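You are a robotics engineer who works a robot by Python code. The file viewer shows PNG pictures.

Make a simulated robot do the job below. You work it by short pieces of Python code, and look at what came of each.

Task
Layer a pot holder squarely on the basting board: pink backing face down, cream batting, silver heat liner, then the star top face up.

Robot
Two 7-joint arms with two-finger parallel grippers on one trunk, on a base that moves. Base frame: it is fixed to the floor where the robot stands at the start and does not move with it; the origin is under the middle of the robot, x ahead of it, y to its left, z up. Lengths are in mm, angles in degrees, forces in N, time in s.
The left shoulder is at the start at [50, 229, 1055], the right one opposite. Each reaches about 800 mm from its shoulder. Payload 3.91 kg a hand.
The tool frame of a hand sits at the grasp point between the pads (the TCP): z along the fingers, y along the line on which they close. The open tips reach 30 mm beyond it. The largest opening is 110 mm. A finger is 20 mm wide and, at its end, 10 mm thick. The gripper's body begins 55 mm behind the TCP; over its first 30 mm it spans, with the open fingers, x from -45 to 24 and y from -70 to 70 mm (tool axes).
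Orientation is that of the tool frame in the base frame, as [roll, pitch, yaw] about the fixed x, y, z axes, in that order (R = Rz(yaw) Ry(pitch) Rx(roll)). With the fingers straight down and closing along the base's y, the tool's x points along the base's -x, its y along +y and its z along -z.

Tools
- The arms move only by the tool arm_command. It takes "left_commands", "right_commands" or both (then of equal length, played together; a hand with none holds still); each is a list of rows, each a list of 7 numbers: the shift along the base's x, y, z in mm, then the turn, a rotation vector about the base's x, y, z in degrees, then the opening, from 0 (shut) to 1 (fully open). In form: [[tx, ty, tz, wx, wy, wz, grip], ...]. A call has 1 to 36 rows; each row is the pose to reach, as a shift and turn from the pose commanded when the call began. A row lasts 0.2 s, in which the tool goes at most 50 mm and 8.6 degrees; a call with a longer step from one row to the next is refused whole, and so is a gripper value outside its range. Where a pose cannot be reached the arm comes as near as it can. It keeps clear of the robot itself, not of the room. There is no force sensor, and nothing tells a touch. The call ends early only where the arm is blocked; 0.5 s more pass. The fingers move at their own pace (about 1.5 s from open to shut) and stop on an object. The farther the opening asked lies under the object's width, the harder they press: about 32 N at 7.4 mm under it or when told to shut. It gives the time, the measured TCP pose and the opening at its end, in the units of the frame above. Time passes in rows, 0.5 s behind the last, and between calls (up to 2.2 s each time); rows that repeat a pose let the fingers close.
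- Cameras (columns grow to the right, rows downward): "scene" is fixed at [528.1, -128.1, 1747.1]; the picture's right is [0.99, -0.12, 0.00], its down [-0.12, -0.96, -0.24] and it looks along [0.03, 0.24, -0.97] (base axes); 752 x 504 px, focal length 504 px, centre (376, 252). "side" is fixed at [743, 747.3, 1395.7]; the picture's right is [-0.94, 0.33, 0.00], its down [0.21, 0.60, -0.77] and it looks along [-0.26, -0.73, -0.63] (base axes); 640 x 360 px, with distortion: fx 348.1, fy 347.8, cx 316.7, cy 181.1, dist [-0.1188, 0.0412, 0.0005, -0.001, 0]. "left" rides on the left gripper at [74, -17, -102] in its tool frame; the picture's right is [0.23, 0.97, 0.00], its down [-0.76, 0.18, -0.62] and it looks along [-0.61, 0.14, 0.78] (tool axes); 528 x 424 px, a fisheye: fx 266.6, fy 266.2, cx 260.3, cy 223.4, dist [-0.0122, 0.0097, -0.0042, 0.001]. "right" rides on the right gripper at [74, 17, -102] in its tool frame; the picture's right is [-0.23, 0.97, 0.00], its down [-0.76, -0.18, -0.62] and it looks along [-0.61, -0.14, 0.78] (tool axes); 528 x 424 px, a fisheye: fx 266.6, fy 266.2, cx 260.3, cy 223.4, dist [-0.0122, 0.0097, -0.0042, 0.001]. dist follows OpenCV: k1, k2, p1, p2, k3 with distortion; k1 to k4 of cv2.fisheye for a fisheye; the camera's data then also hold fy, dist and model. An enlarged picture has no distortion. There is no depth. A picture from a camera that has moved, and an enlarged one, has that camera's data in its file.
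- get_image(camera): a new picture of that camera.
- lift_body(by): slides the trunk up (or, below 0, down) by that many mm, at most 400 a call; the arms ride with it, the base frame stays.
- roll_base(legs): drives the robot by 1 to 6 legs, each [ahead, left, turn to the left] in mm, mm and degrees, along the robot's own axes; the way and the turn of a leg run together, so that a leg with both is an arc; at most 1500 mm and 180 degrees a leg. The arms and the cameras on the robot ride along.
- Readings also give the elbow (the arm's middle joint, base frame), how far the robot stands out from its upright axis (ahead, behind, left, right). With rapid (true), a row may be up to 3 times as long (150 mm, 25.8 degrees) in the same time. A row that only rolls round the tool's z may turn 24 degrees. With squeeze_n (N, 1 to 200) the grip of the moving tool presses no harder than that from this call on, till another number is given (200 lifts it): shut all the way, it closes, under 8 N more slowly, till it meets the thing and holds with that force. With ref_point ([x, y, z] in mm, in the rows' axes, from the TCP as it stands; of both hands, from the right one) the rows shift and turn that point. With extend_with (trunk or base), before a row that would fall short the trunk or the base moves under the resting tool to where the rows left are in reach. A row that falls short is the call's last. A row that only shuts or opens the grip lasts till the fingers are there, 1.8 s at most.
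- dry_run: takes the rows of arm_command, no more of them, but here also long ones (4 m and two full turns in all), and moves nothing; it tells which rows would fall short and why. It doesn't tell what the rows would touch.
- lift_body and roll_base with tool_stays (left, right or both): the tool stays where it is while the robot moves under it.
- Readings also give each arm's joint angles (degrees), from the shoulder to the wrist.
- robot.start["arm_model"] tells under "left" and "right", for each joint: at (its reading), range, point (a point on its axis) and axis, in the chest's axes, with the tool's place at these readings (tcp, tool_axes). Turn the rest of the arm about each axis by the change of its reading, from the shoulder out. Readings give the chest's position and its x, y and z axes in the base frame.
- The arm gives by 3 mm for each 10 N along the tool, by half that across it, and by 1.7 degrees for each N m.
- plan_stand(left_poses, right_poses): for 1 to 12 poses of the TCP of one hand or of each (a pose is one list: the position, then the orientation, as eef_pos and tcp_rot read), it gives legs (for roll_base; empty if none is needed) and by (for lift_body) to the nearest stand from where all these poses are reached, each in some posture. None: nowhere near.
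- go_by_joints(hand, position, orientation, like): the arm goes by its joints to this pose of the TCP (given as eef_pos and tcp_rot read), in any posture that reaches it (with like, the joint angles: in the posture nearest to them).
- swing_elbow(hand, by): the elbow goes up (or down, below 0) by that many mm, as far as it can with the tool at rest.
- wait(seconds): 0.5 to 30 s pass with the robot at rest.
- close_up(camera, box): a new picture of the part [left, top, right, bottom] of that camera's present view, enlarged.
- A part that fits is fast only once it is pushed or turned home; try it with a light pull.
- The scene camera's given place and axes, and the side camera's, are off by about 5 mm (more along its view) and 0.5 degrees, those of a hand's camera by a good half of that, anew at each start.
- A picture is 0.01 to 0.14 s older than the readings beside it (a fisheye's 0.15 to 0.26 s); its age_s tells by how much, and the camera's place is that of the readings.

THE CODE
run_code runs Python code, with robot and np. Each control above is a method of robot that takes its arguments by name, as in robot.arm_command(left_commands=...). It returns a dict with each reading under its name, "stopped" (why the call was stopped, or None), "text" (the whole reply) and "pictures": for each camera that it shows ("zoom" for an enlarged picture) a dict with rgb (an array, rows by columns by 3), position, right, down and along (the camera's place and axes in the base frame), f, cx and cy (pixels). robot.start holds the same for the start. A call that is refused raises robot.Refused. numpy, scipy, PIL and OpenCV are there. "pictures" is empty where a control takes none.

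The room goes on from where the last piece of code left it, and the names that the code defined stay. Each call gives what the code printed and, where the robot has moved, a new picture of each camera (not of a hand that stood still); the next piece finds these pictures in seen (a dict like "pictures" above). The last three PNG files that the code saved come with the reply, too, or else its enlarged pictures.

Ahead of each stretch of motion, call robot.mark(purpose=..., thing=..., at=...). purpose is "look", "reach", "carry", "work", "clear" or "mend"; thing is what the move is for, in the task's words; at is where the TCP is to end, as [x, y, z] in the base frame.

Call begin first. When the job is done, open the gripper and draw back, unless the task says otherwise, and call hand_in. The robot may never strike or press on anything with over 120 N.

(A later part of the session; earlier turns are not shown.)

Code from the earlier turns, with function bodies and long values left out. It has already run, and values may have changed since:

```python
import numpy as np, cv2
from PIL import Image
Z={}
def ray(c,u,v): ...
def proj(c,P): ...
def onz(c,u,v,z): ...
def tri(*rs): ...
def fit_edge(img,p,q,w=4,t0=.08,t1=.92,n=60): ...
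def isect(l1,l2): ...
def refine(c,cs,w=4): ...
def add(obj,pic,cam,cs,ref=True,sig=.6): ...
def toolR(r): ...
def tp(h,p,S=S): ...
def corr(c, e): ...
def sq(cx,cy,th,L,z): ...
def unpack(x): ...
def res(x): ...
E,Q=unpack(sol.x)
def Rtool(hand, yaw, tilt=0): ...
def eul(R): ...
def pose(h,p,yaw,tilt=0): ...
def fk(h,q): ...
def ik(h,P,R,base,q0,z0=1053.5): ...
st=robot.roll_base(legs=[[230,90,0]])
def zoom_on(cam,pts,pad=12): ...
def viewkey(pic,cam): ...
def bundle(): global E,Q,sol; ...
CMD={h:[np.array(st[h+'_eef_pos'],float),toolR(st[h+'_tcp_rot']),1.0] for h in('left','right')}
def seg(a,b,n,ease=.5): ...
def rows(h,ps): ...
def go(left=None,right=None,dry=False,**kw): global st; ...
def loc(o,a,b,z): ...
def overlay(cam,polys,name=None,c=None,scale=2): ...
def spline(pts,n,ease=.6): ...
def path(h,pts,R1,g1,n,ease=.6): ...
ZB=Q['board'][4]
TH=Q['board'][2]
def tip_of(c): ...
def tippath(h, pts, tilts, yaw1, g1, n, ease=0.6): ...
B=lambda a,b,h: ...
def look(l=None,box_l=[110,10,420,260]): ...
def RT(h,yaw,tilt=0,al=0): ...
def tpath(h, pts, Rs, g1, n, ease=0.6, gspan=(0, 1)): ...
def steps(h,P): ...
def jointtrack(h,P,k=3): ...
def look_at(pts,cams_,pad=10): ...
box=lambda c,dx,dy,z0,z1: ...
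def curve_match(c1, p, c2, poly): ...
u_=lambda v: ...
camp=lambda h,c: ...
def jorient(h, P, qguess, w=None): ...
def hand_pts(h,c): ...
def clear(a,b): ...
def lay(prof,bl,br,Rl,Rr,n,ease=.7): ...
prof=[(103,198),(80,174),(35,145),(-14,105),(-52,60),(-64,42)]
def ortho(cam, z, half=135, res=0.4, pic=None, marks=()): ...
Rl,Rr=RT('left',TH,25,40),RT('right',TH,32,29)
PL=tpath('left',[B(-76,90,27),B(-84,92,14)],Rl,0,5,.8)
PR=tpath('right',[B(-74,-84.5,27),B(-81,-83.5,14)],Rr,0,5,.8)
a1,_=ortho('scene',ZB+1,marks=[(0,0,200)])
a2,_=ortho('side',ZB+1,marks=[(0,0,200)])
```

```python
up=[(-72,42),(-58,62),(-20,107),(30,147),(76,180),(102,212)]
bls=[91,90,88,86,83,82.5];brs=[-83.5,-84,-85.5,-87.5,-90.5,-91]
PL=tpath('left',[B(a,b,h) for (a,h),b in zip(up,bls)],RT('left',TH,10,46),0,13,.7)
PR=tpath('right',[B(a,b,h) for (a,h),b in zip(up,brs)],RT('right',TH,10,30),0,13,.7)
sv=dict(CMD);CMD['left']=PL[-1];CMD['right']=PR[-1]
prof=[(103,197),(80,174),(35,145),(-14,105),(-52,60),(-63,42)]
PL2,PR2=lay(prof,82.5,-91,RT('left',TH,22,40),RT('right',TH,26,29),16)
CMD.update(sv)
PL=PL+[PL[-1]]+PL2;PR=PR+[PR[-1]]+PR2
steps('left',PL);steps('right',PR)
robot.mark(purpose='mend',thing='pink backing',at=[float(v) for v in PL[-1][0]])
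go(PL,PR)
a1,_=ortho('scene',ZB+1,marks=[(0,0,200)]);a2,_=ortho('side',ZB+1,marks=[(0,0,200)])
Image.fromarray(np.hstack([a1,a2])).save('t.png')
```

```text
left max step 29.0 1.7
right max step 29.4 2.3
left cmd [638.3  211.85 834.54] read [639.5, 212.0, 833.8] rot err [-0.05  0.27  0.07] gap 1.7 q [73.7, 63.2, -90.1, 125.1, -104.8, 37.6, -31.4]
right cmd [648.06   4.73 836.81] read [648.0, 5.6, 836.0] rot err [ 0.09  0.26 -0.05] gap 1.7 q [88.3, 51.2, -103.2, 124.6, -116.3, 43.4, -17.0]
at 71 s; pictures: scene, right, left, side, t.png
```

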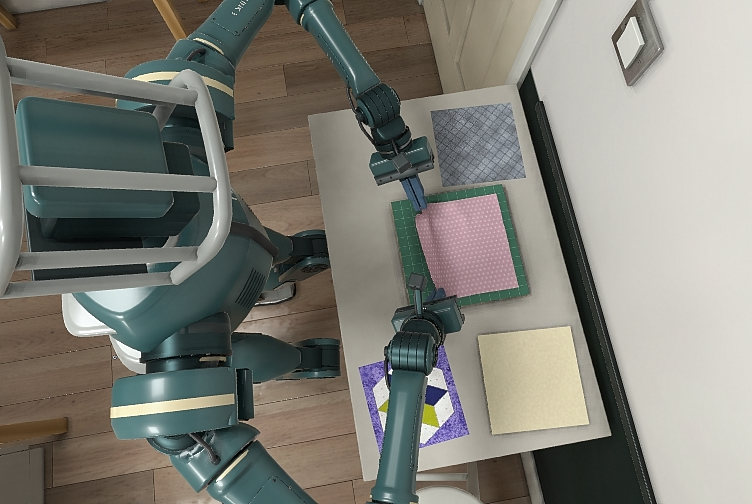

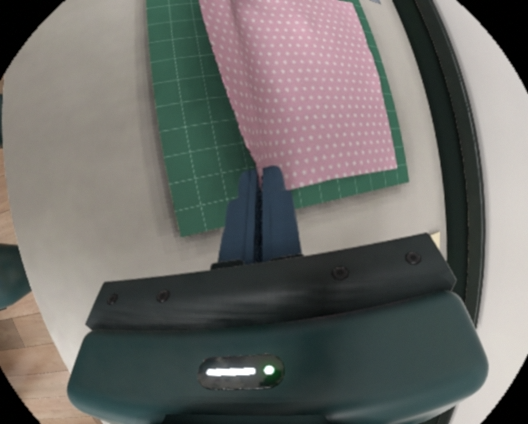

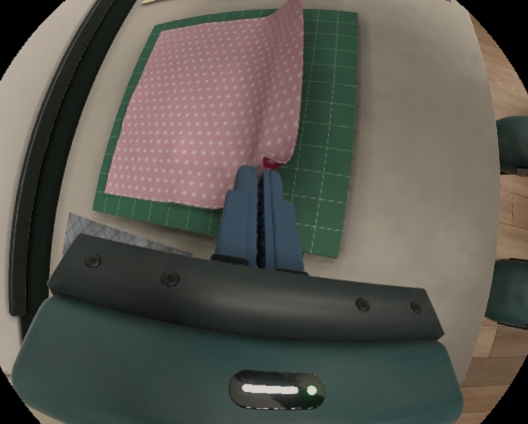

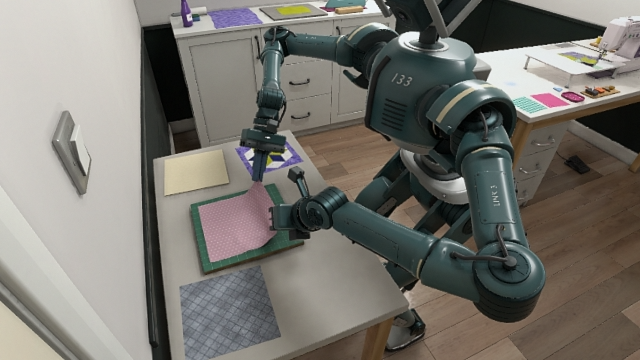

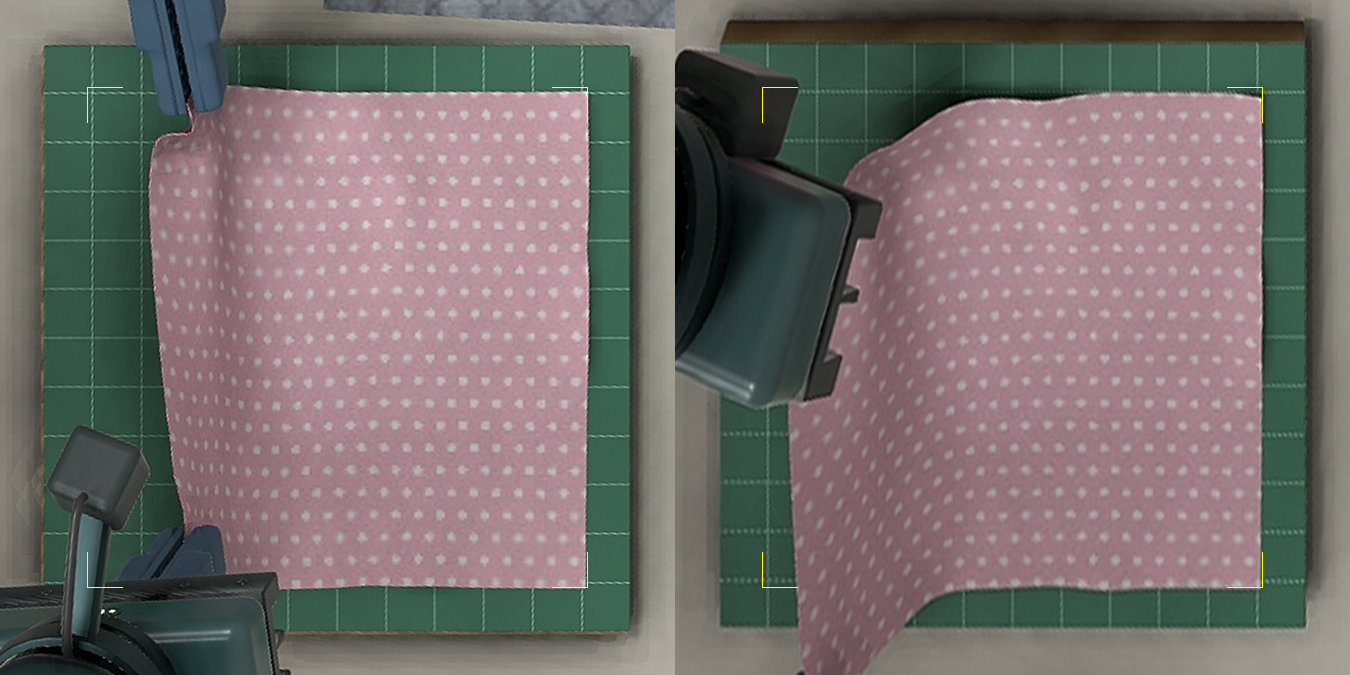

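```python
PL=tpath('left',[B(-68,84,17)],Rl,0,4,.8);PR=tpath('right',[B(-71.5,-90,17)],Rr,0,4,.8)
robot.mark(purpose='carry',thing='pink backing',at=[float(v) for v in PL[-1][0]])
go(PL,PR)
a1,_=ortho('scene',ZB+1,marks=[(0,0,200)]);a2,_=ortho('side',ZB+1,marks=[(0,0,200)])
Image.fromarray(np.hstack([a1,a2])).save('t.png')
```

```text
left cmd [632.12 212.97 809.06] read [632.2, 211.9, 810.0] rot err [ 0.18 -0.2  -0.17] gap 1.7 q [71.4, 63.7, -93.6, 126.3, -115.3, 33.0, -27.3]
right cmd [637.11   5.06 810.48] read [636.9, 5.9, 810.0] rot err [-0.18 -0.02 -0.05] gap 1.7 q [83.0, 52.2, -104.9, 128.2, -135.1, 42.2, -8.0]
at 73 s; pictures: scene, right, left, side, t.png
```

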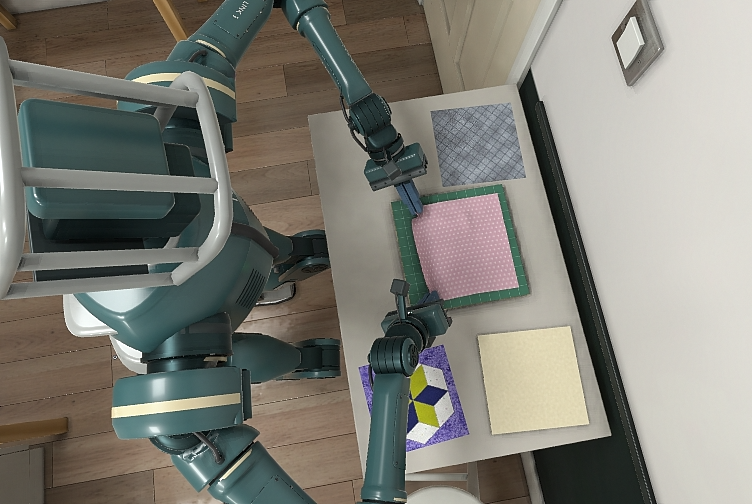

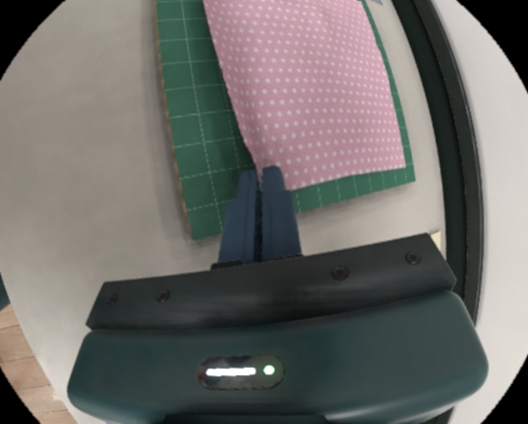

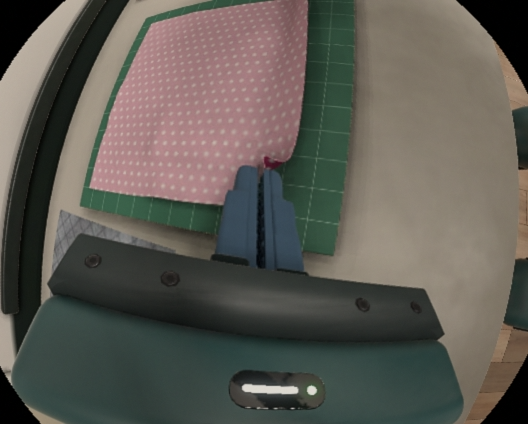

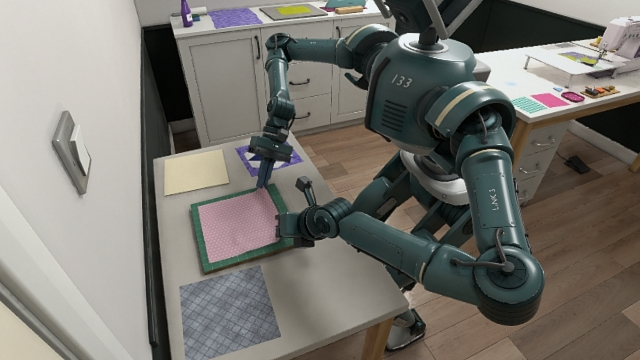

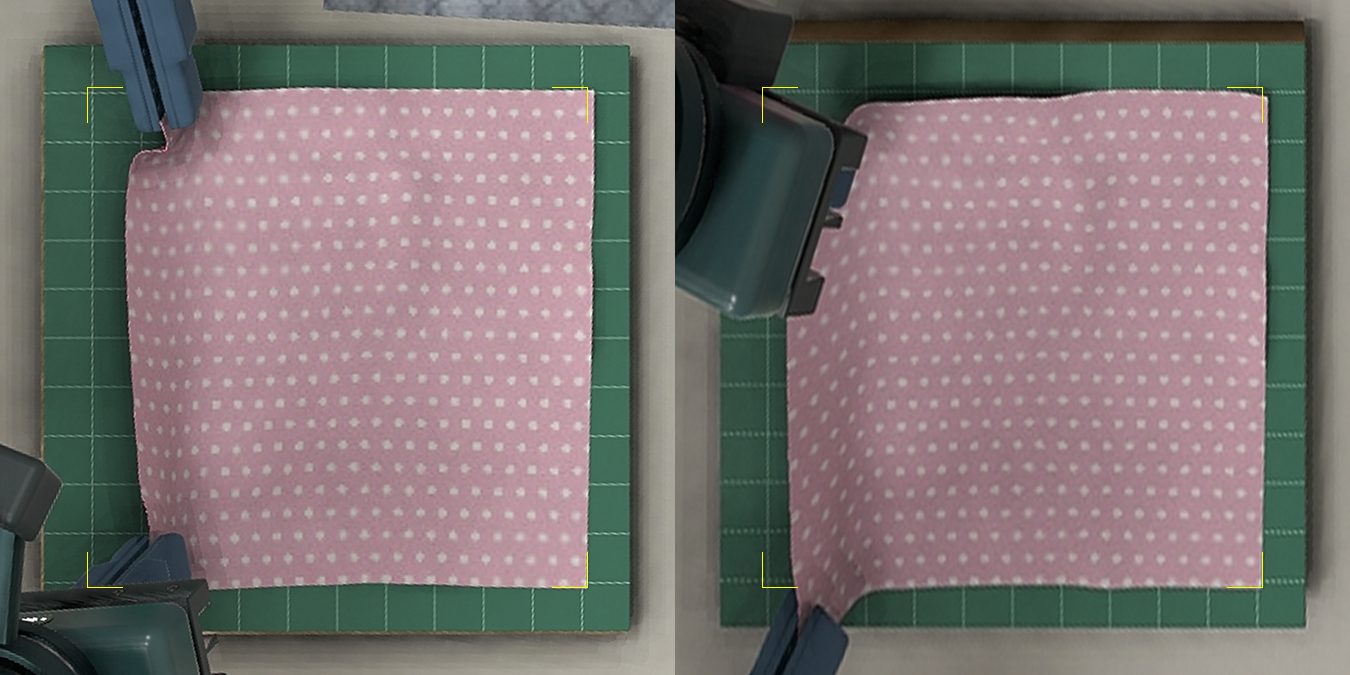

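```python
def release(h,gap=20,back=(-6,0,0),d=55,n=5,g2=36):
    p,R,g=CMD[h];t=tip_of(CMD[h]);bk=B(*back)-B(0,0,0)
    first=[[p+bk*.3,R,gap*.6/110],[p+bk*.6,R,gap/110],[p+bk,R,gap/110]]
    sv=CMD[h];CMD[h]=first[-1]
    P=tpath(h,[t+bk*2.5-d*R[:,2]],R,g2/110,n,.6,(.3,1));CMD[h]=sv
    return first+P
PL,PR=release('left'),release('right')
robot.mark(purpose='clear',thing='pink backing',at=[float(v) for v in PL[-1][0]])
go(PL,PR)
a1,_=ortho('scene',ZB+1,marks=[(0,0,200)]);a2,_=ortho('side',ZB+1,marks=[(0,0,200)])
Image.fromarray(np.hstack([a1,a2])).save('t.png')
```

```text
left cmd [597.22 246.26 847.24] read [596.1, 245.8, 847.7] rot err [-0.03 -0.22  0.09] gap 35.9 q [74.6, 75.5, -91.5, 135.4, -106.5, 35.2, -33.5]
right cmd [598.32 -24.02 851.27] read [596.6, -23.2, 851.6] rot err [-0.18 -0.02 -0.05] gap 36.1 q [87.5, 62.6, -103.5, 139.4, -129.3, 45.5, -11.2]
at 75 s; pictures: scene, right, left, side, t.png
```

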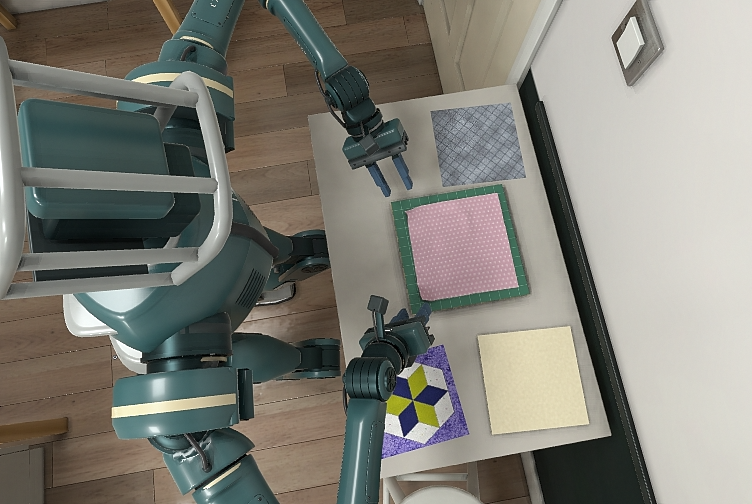

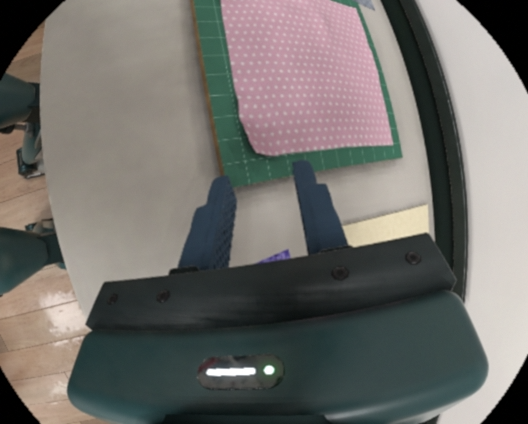

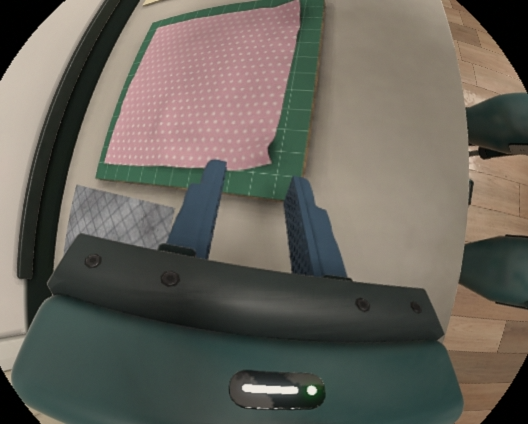

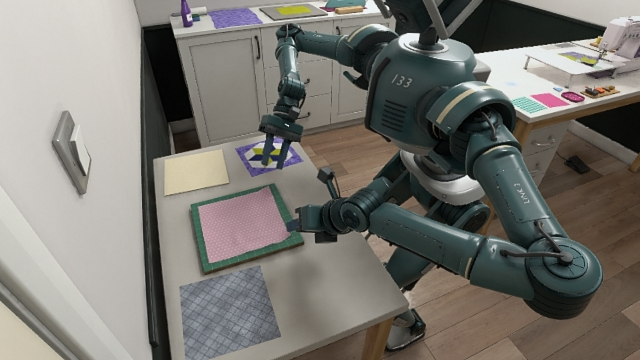

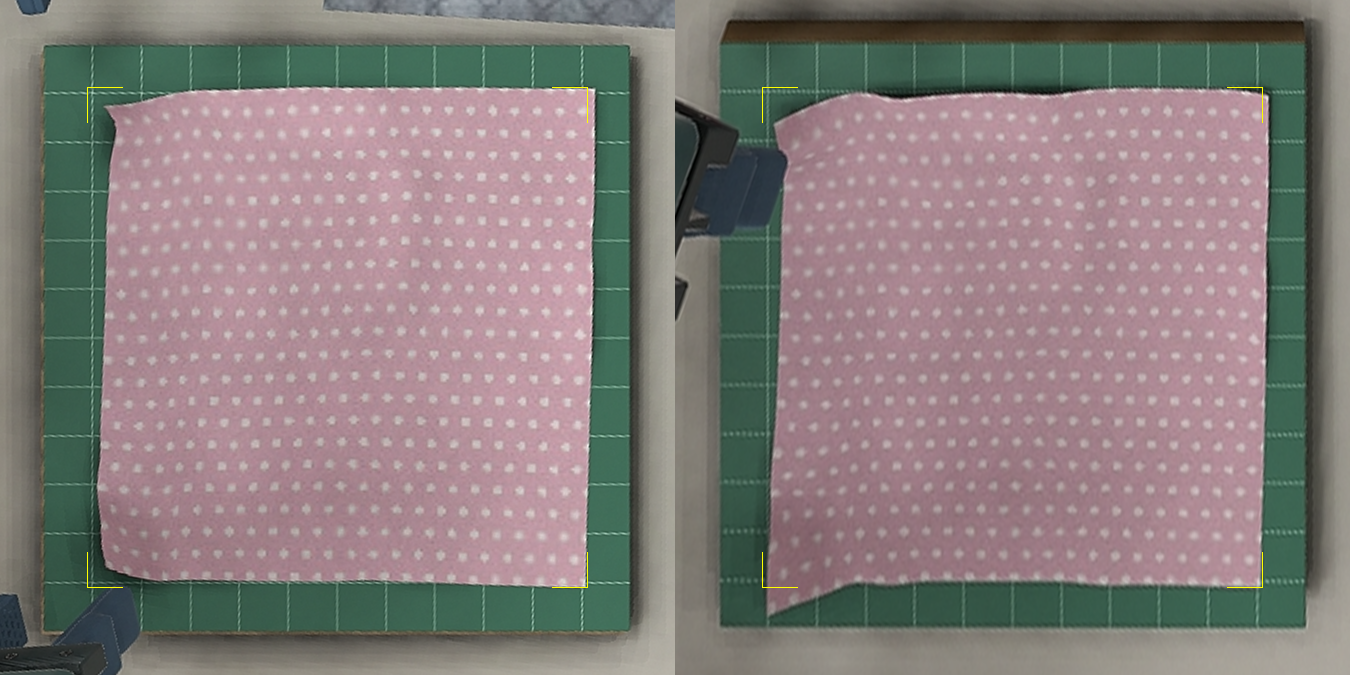

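```python
Z['zleft']=robot.close_up(camera='left',box=[190,80,320,210])['pictures']['zoom']
Z['zright']=robot.close_up(camera='right',box=[200,70,330,200])['pictures']['zoom']
Z['zside']=robot.close_up(camera='side',box=[185,175,315,280])['pictures']['zoom']
```

```text
at 75 s; pictures: 153_zoom.png, 154_zoom.png, 155_zoom.png
```

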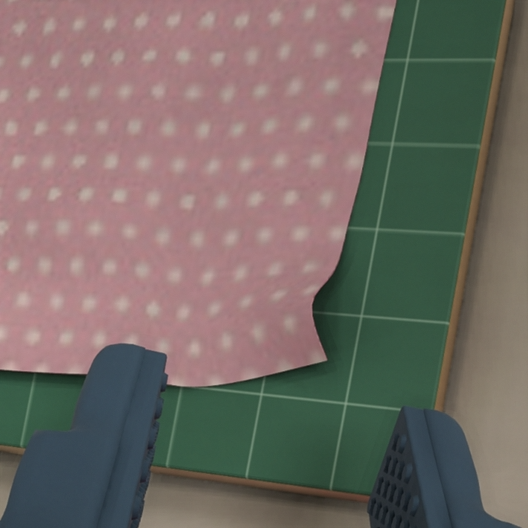

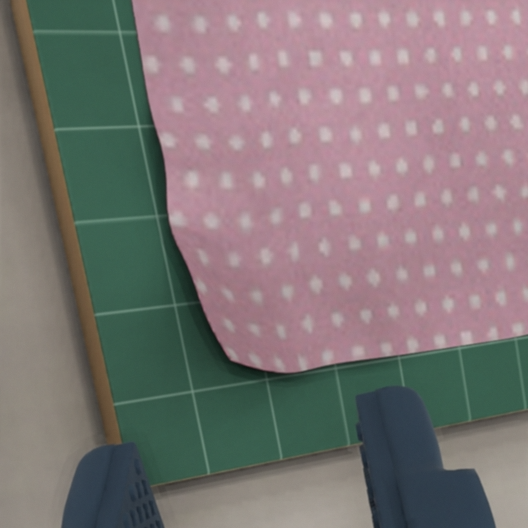

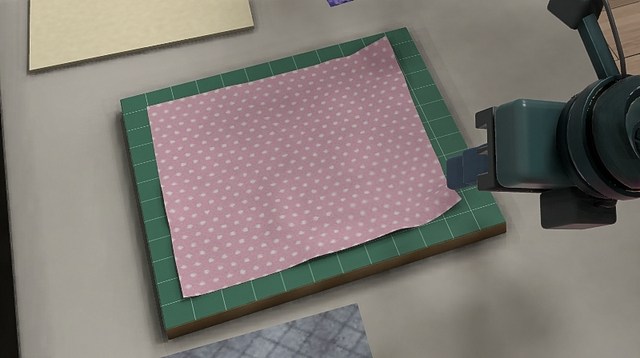

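```python
def toB(X):
    t=np.radians(TH);d=np.array(X)-[Q['board'][0],Q['board'][1],ZB]
    return np.array([d[0]*np.cos(t)+d[1]*np.sin(t),-d[0]*np.sin(t)+d[1]*np.cos(t),d[2]])
csn,csd=corr(seen['scene'],E['scene']),corr(seen['side'],E['side'])
def otri(p1,p2,z=1,half=135,res=.4,extra=()):
    rs=[]
    for c,p in((csn,p1),(csd,(p2[0]-675,p2[1]))):
        P=B((p[0]+.5)*res-half,half-(p[1]+.5)*res,z);rs.append((c['position'],u_(P-c['position'])))
    X,e=tri(*rs,*extra);return toB(X),np.round(e,1)
print(otri((105,106),(775,122),extra=[ray(corr(Z['zleft'],E['left']),327,360)]))
print(otri((105,567),(768,616),extra=[ray(corr(Z['zright'],E['right']),230,361)]))
print(otri((595,89),(1268,97)));print(otri((586,587),(1261,586)))
```

```text
(array([-93.29,  90.92,   6.36]), array([0.3, 0.2, 0.4]))
(array([-93.99, -94.4 ,  15.54]), array([0.7, 0.3, 0.5]))
(array([102.29,  98.31,   3.71]), array([0., 0.]))
(array([ 99.65, -99.96,   0.71]), array([0., 0.]))
at 75 s; pictures: none, as the robot has not moved
```

```python
def pinch_tips(o,gap,cover,inset,z):
    L=Q[o][3];a=-L/2+cover+gap/2
    return loc(o,a,L/2-inset,z),loc(o,a,-(L/2-inset),z)
AL=20
tl,tr=pinch_tips('cream',44,7.5,18,767.4+14)
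yc=Q['cream'][2]
PL=tpath('left',[np.array([680,70,850.]),tl+[-4,12,22],tl],RT('left',yc,0,AL),44/110,15,.6)
PR=tpath('right',[np.array([685,-130,845.]),tr+[-4,6,22],tr],RT('right',yc,0,AL),44/110,15,.6)
steps('left',PL);steps('right',PR);print(np.round([clear(a,b) for a,b in zip(PL,PR)]));print(np.round([hand_pts('left',a)[:,2].min() for a in PL]))
jointtrack('left',PL,4);jointtrack('right',PR,4)
sv=dict(CMD);CMD['left']=PL[-1];CMD['right']=PR[-1]
A_=tpath('left',[tl+[0,0,-16],tl+[40,0,170]],RT('left',yc,10,AL),44/110,6);B_=tpath('right',[tr+[0,0,-16],tr+[40,0,170]],RT('right',yc,10,AL),44/110,6);CMD.update(sv)
go(PL+A_,PR+B_,dry=True)
```

```text
left max step 35.7 2.7
right max step 28.2 2.9
[211. 203. 194. 182. 170. 156. 142. 127. 113.  99.  86.  74.  64.  55.  49.]
[811. 814. 819. 824. 829. 834. 837. 839. 839. 835. 827. 816. 802. 789. 778.]
0 [602. 235. 850.] [  76.   73.  -91.  134. -107.   38.  -31.] 0.0 [ 382.  607. 1026.]
4 [640. 151. 868.] [  82.   49.  -89.  124. -105.   52.  -17.] 0.0 [ 489.  539. 1024.]
8 [704.  31. 875.] [ 86.  19. -88.  93. -94.  62. -19.] 0.0 [ 573.  400. 1036.]
12 [751. -56. 835.] [ 84.  -6. -88.  54. -87.  69. -33.] 0.0 [ 578.  264. 1020.]
14 [757. -71. 810.] [ 81. -13. -88.  41. -86.  70. -39.] 0.0 [ 567.  226. 1010.]
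0 [603. -32. 853.] [  89.   63. -104.  138. -125.   45.  -15.] 0.0 [ 430. -409. 1047.]
4 [641. -91. 866.] [  95.   68. -102.  127.  -96.   48.  -39.] 0.0 [ 407. -421. 1061.]
8 [ 704. -177.  869.] [  96.   66. -100.  103.  -75.   62.  -61.] 0.0 [ 419. -415. 1065.]
12 [ 750. -232.  832.] [  91.   57. -101.   79.  -68.   71.  -73.] 0.0 [ 459. -390. 1055.]
14 [ 755. -238.  810.] [  89.   54. -102.   74.  -67.   72.  -75.] 0.0 [ 471. -381. 1047.]
every row is in reach
at 75 s; pictures: scene, side
```

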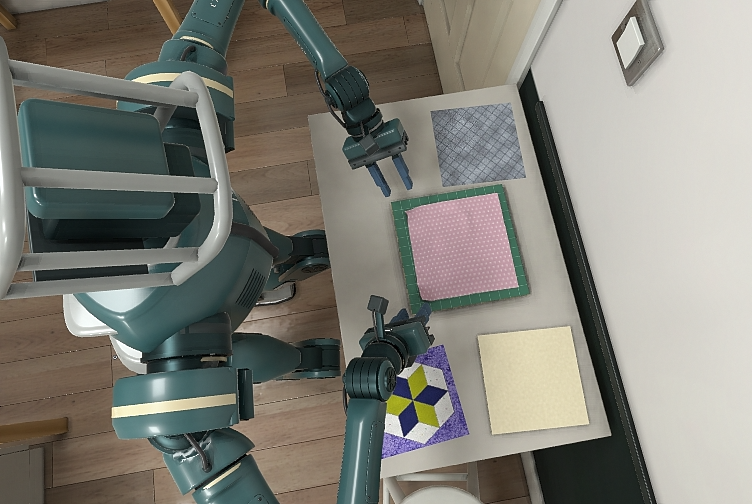

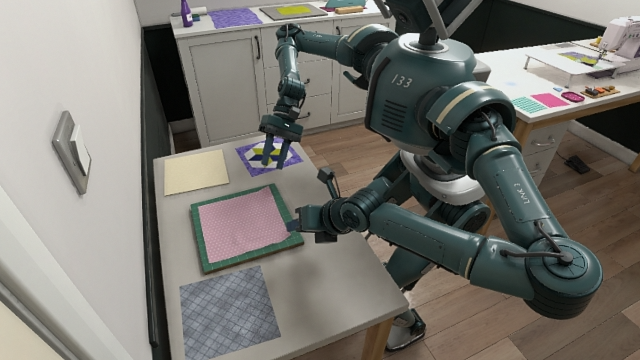

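```python
robot.mark(purpose='reach',thing='cream batting',at=[float(v) for v in PL[-1][0]])
go(PL,PR)
def footprints(h,t,R,gap):
    out=[]
    for s in(-1,1):
        out.append(np.array([t+R@np.array([x,s*y,0]) for x,y in((-10,gap/2),(10,gap/2),(10,gap/2+10),(-10,gap/2+10))]))
    return out
ims=[]
for h,t in(('left',tl),('right',tr)):
    c=robot.close_up(camera=h,box=[160,70,360,270])['pictures']['zoom']
    ims.append(overlay(h,[sq(*Q['cream'])]+footprints(h,t-[0,0,14],CMD[h][1],44),c=c,scale=1))
Image.fromarray(np.hstack(ims)).save('t.png')
```

```text
left cmd [756.65 -71.09 809.59] read [755.0, -71.1, 809.0] rot err [-0.1   0.09  0.15] gap 43.9 q [81.5, -13.5, -89.2, 41.0, -85.1, 69.6, -38.5]
right cmd [ 754.96 -237.79  809.59] read [754.8, -238.6, 809.1] rot err [-0.2   0.    0.18] gap 44.1 q [91.2, 54.0, -105.2, 73.6, -65.3, 70.8, -76.3]
at 78 s; pictures: scene, right, left, side, t.png
```

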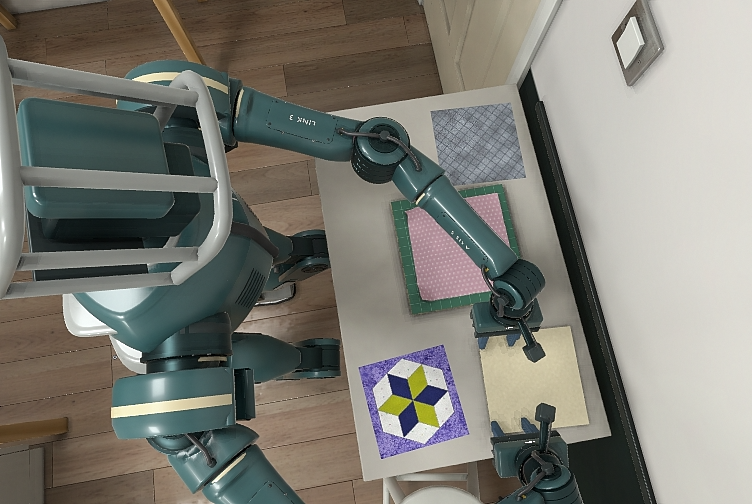

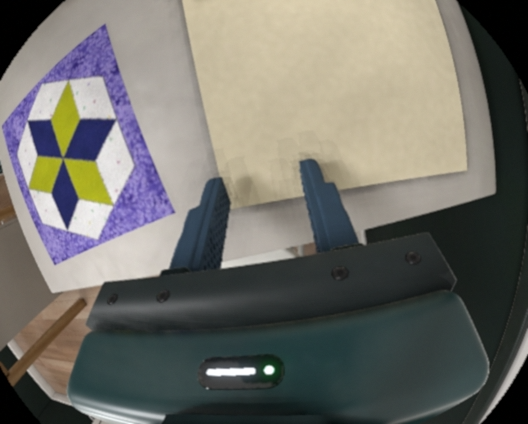

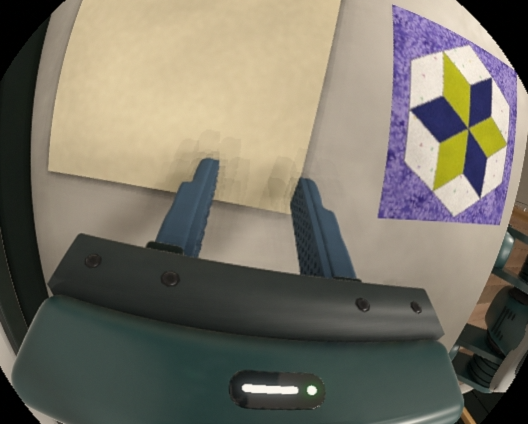

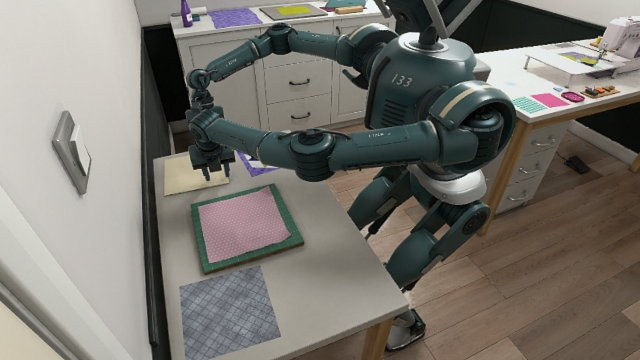

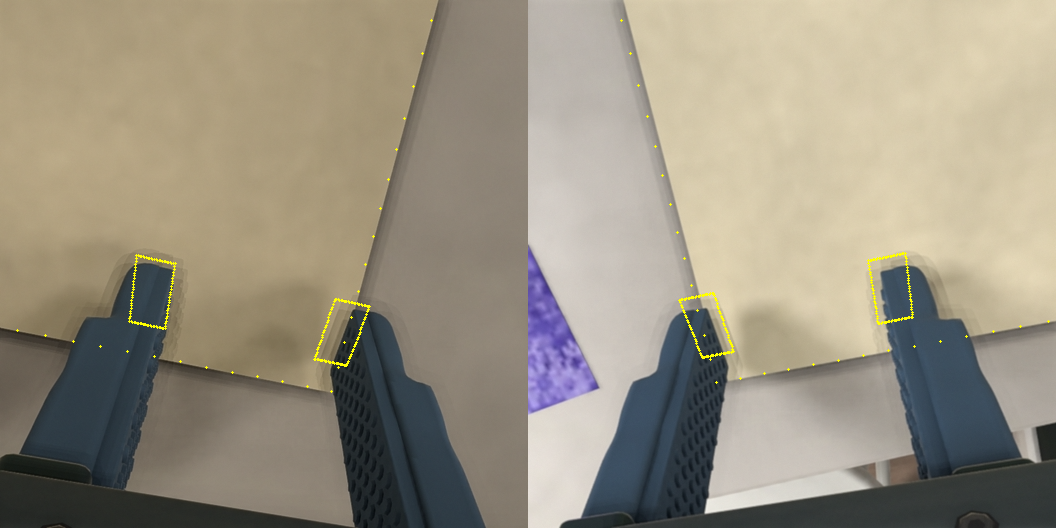

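```python
PL=tpath('left',[tl+[1.5,0,-15.8]],CMD['left'][1],44/110,3,1);PR=tpath('right',[tr+[1.3,.5,-15.8]],CMD['right'][1],44/110,3,1)
robot.mark(purpose='reach',thing='cream batting',at=[float(v) for v in PL[-1][0]])
go(PL,PR)
dz=[st[h+'_eef_pos'][2]-CMD[h][0][2] for h in('left','right')];print('press',dz)
if min(dz)>.4:
    go([[CMD['left'][0],CMD['left'][1],0]],[[CMD['right'][0],CMD['right'][1],0]])
ims=[robot.close_up(camera=h,box=[160,70,360,270])['pictures']['zoom']['rgb'] for h in('left','right')]
Image.fromarray(np.hstack(ims)).save('t.png')
```

```text
left cmd [758.15 -71.09 793.79] read [757.9, -71.1, 794.4] rot err [-0.1   0.    0.08] gap 44.1 q [80.0, -14.4, -89.6, 38.7, -85.4, 68.5, -40.1]
right cmd [ 756.26 -237.29  793.79] read [755.5, -235.9, 794.7] rot err [-0.2  -0.09  0.15] gap 44.1 q [89.4, 53.4, -105.2, 72.8, -65.5, 69.2, -77.0]
press [np.float64(0.6092213764227381), np.float64(0.9092213764228063)]
left cmd [758.15 -71.09 793.79] read [756.9, -71.3, 795.0] rot err [-0.3  -0.28  0.08] gap 5.3 q [80.0, -14.0, -89.7, 39.6, -85.6, 68.1, -39.7]
right cmd [ 756.26 -237.29  793.79] read [755.3, -235.5, 794.7] rot err [ 0.1  -0.   -0.22] gap 5.4 q [89.3, 53.3, -105.1, 72.7, -65.4, 69.3, -76.7]
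at 81 s; pictures: scene, right, left, side, t.png
```

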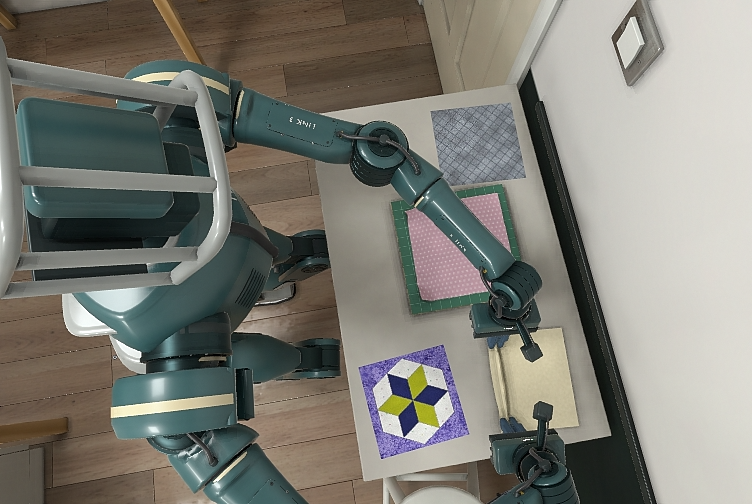

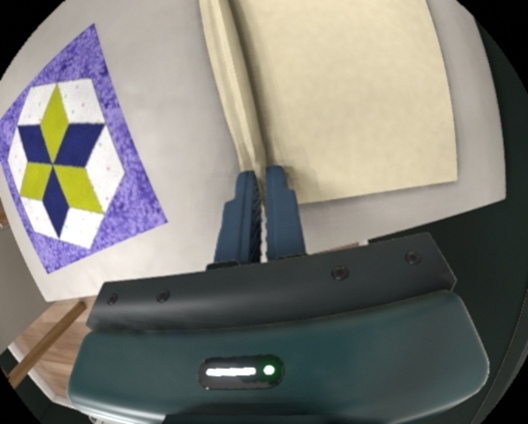

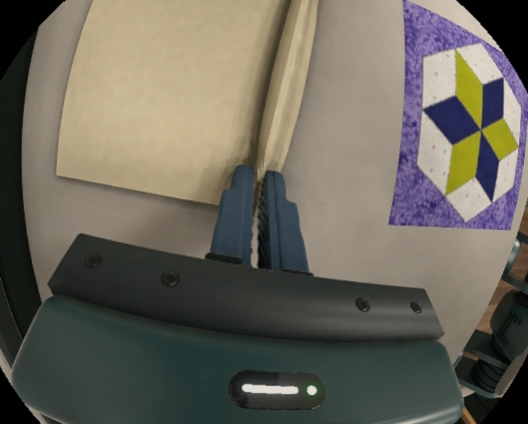

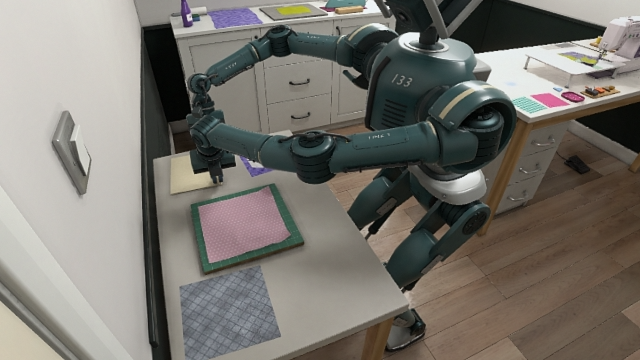

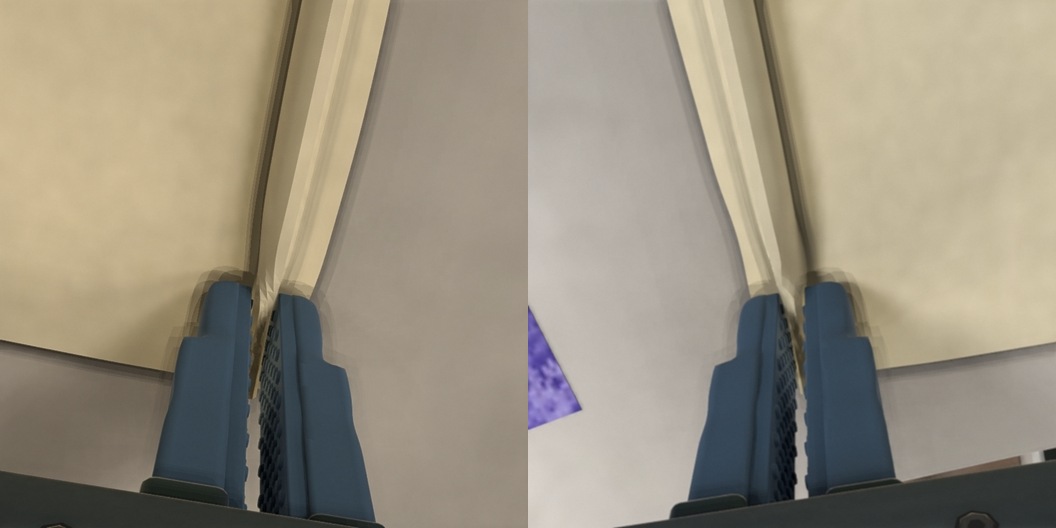

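```python
def rtip(h): return np.array(st[h+'_eef_pos'])+30*toolR(st[h+'_tcp_rot'])[:,2]
cl,cr=corr(seen['left'],E['left']),corr(seen['right'],E['right'])
fl=onz(cl,57.5,176,764);fr=onz(cr,457,181,764);print(fl,fr,fl-rtip('left'),fr-rtip('right'))
sep=np.linalg.norm(tip_of(CMD['left'])-tip_of(CMD['right']));print('sep',sep)
def pair_path(mids,yaws,tilts,n,sep,ease=.6,al=AL,g=0):
    # both hands as one rigid pair: waypoints of the middle between the tips
    l,r=tip_of(CMD['left']),tip_of(CMD['right']);m0=(l+r)/2;d=l-r;y0=np.degrees(np.arctan2(-d[0],d[1]));s0=np.linalg.norm(d[:2])
    pts=np.array([m0]+list(mids));P,t=spline(pts,n,ease)
    s=np.r_[0,np.cumsum(np.linalg.norm(np.diff(pts,axis=0),axis=1))];s/=s[-1]
    PL,PR=[],[]
    for i in range(n):
        y=np.interp(t[i],s,[y0]+list(yaws));ti=np.interp(t[i],s,tilts);v=np.array([-np.sin(np.radians(y)),np.cos(np.radians(y)),0])*(s0+(sep-s0)*t[i])/2
        for h,sg,out in(('left',1,PL),('right',-1,PR)):
            R=RT(h,y,ti,al);out.append([P[i]+sg*v-30*R[:,2],R,g])
    return PL,PR
m0=(tip_of(CMD['left'])+tip_of(CMD['right']))/2
PL,PR=pair_path([m0+[6,0,60],m0+[28,8,135],np.array([792,-60,945.]),B(75,-60,178),B(75,0,175)],[yc,yc,1,TH,TH],[0,0,4,8,10,10],20,sep)
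steps('left',PL);steps('right',PR);go(PL,PR,dry=True)
```

```text
[891.18 -65.72 764.  ] [ 886.95 -248.39  764.  ] [134.23  15.99  -2.86] [131.51 -23.2   -2.53]
sep 145.68856490133336
left max step 29.5 1.3
right max step 29.5 1.3
every row is in reach
at 81 s; pictures: scene, side
```

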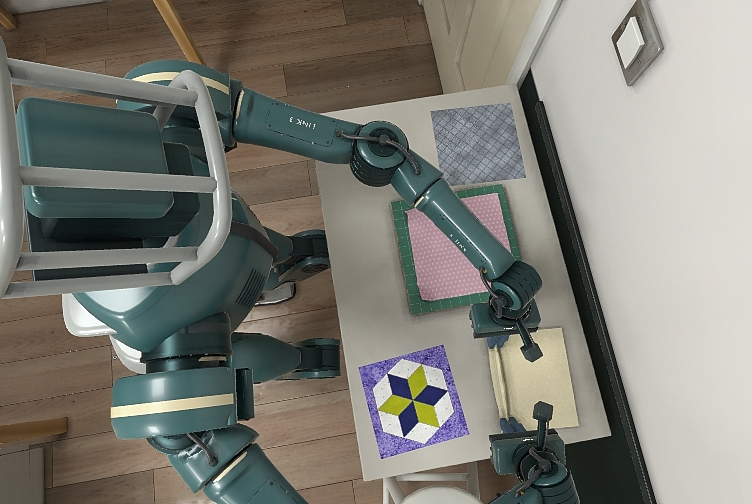

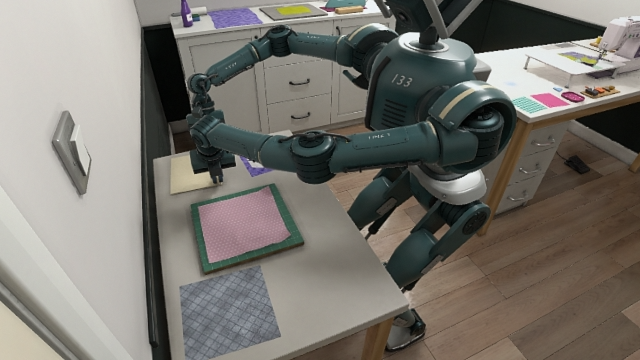

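```python
robot.mark(purpose='carry',thing='cream batting',at=[float(v) for v in PL[-1][0]])
go(PL,PR)
```

```text
left cmd [780.89 201.85 973.99] read [780.3, 201.1, 972.3] rot err [-0.32 -0.16 -0.02] gap 5.1 q [95.5, 34.0, -81.1, 83.0, -82.4, 80.2, -38.5]
right cmd [791.03  35.94 973.99] read [791.5, 36.0, 974.3] rot err [-0.01  0.21 -0.24] gap 5.1 q [106.5, 23.6, -98.8, 74.1, -67.7, 71.2, -46.5]
at 85 s; pictures: scene, right, left, side
```

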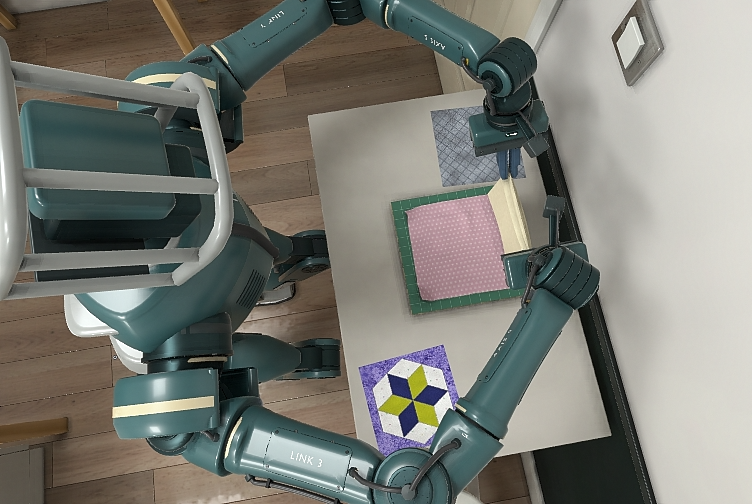

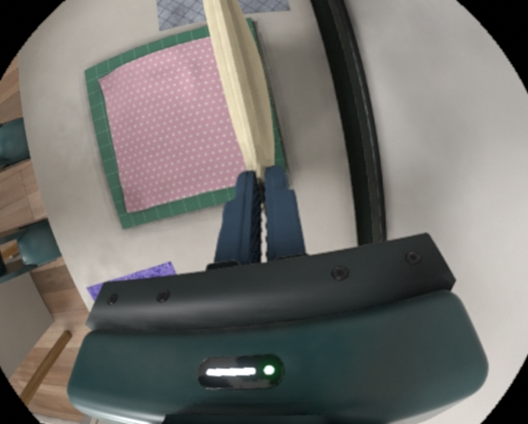

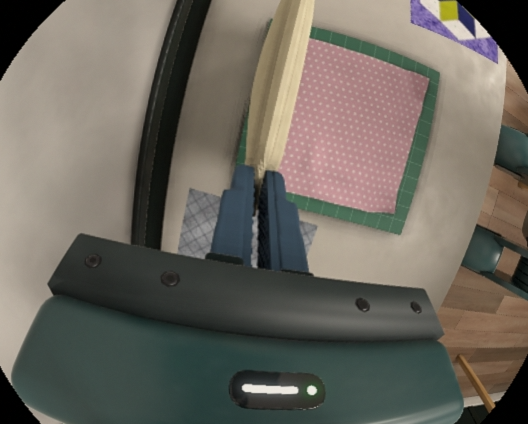

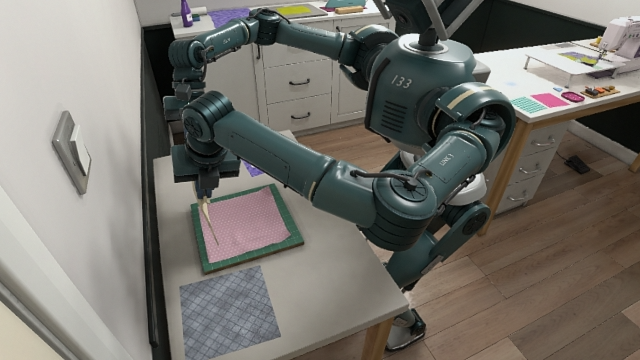

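```python
look_at(box(B(90,0,0),50,105,790,950),['scene','side'],4)
ims=[]
for h in('left','right'):
    Z['z'+h]=robot.close_up(camera=h,box=[140,0,400,260])['pictures']['zoom'];ims.append(Z['z'+h]['rgb'])
Image.fromarray(np.hstack(ims)).save('t.png')
Image.fromarray(Z['zscene']['rgb']).save('t2.png');Image.fromarray(Z['zside']['rgb']).save('t3.png')
```

```text
at 85 s; pictures: t.png, t2.png, t3.png
```

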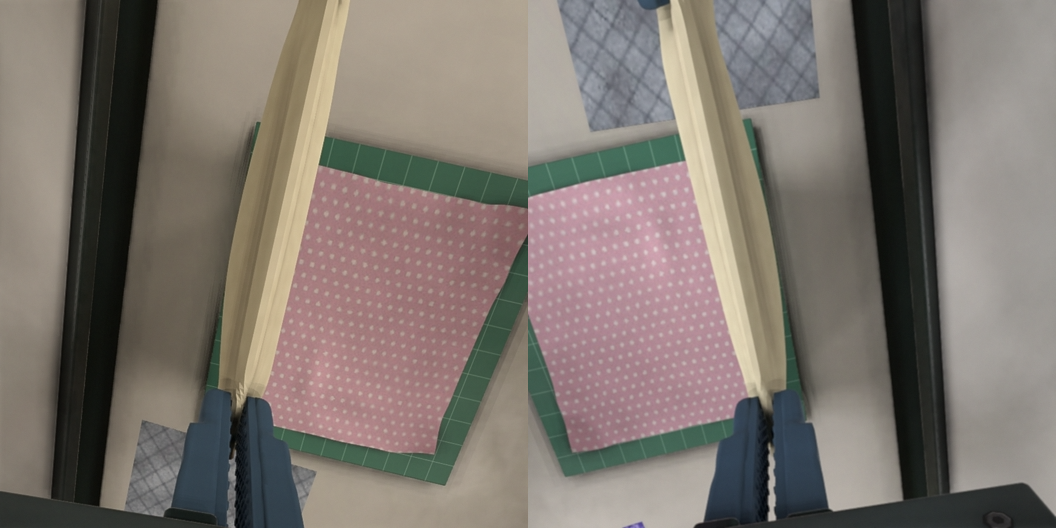

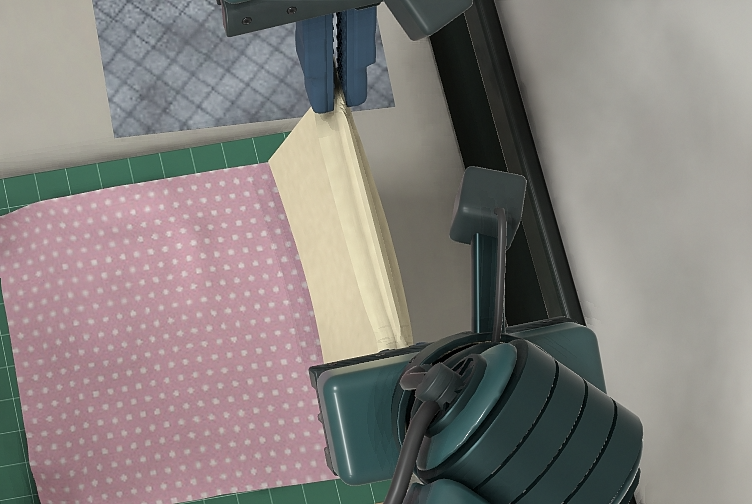

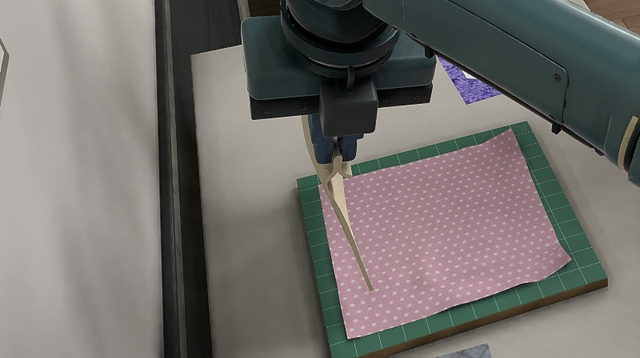

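```python
X,e=tri(ray(corr(Z['zscene'],E['scene']),268,162),ray(corr(Z['zside'],E['side']),372,290));print(toB(X),e,toB(rtip('left')),toB(rtip('right')))
for p in[(288,215),(305,265),(316,310),(324,362)]: print(toB(onz(corr(Z['zscene'],E['scene']),*p,X[2])))
```

```text
[73.63 87.2  38.29] [np.float64(0.7849943419084262), np.float64(0.7849943419087273)] [ 74.43  71.98 173.38] [ 75.41 -72.84 175.29]
[76.96 53.14 38.29]
[79.72 21.59 38.29]
[79.72 -5.98 38.29]
[ 77.06 -36.91  38.29]
at 85 s; pictures: none, as the robot has not moved
```

```python
yw=TH-.5
PL,PR=pair_path([B(88,1.5,160),B(92,1.5,135.5)],[yw,yw],[10,10,10],5,sep,.9)
sv=dict(CMD);CMD['left']=PL[-1];CMD['right']=PR[-1]
prof=[(20,131.5),(40,125),(60,113),(80,97),(95,81),(110,58)]
PL2,PR2=pair_path([B(92-D,1.5+D*.009,h+2) for D,h in prof],[yw]*6,[10,11,13,15,17,18,18],11,sep,.7)
CMD.update(sv);PL+=PL2;PR+=PR2
robot.mark(purpose='carry',thing='cream batting',at=[float(v) for v in PL[-1][0]])
go(PL,PR)
def topview(z,marks):
    global csn,csd
    csn,csd=corr(seen['scene'],E['scene']),corr(seen['side'],E['side'])
    a1,_=ortho('scene',ZB+z,marks=marks);a2,_=ortho('side',ZB+z,marks=marks)
    Image.fromarray(np.hstack([a1,a2])).save('t.png')
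topview(6,[(2.5,-.5,182)])
```

```text
left cmd [684.82 198.55 858.04] read [684.8, 198.0, 857.8] rot err [-0.3   0.28  0.23] gap 4.6 q [85.2, 47.1, -90.0, 115.7, -105.0, 63.6, -18.7]
right cmd [693.51  32.56 858.04] read [693.0, 33.1, 858.1] rot err [ 0.09  0.18 -0.16] gap 5.1 q [103.6, 35.1, -111.7, 109.9, -95.1, 48.7, -18.6]
at 89 s; pictures: scene, right, left, side, t.png
```

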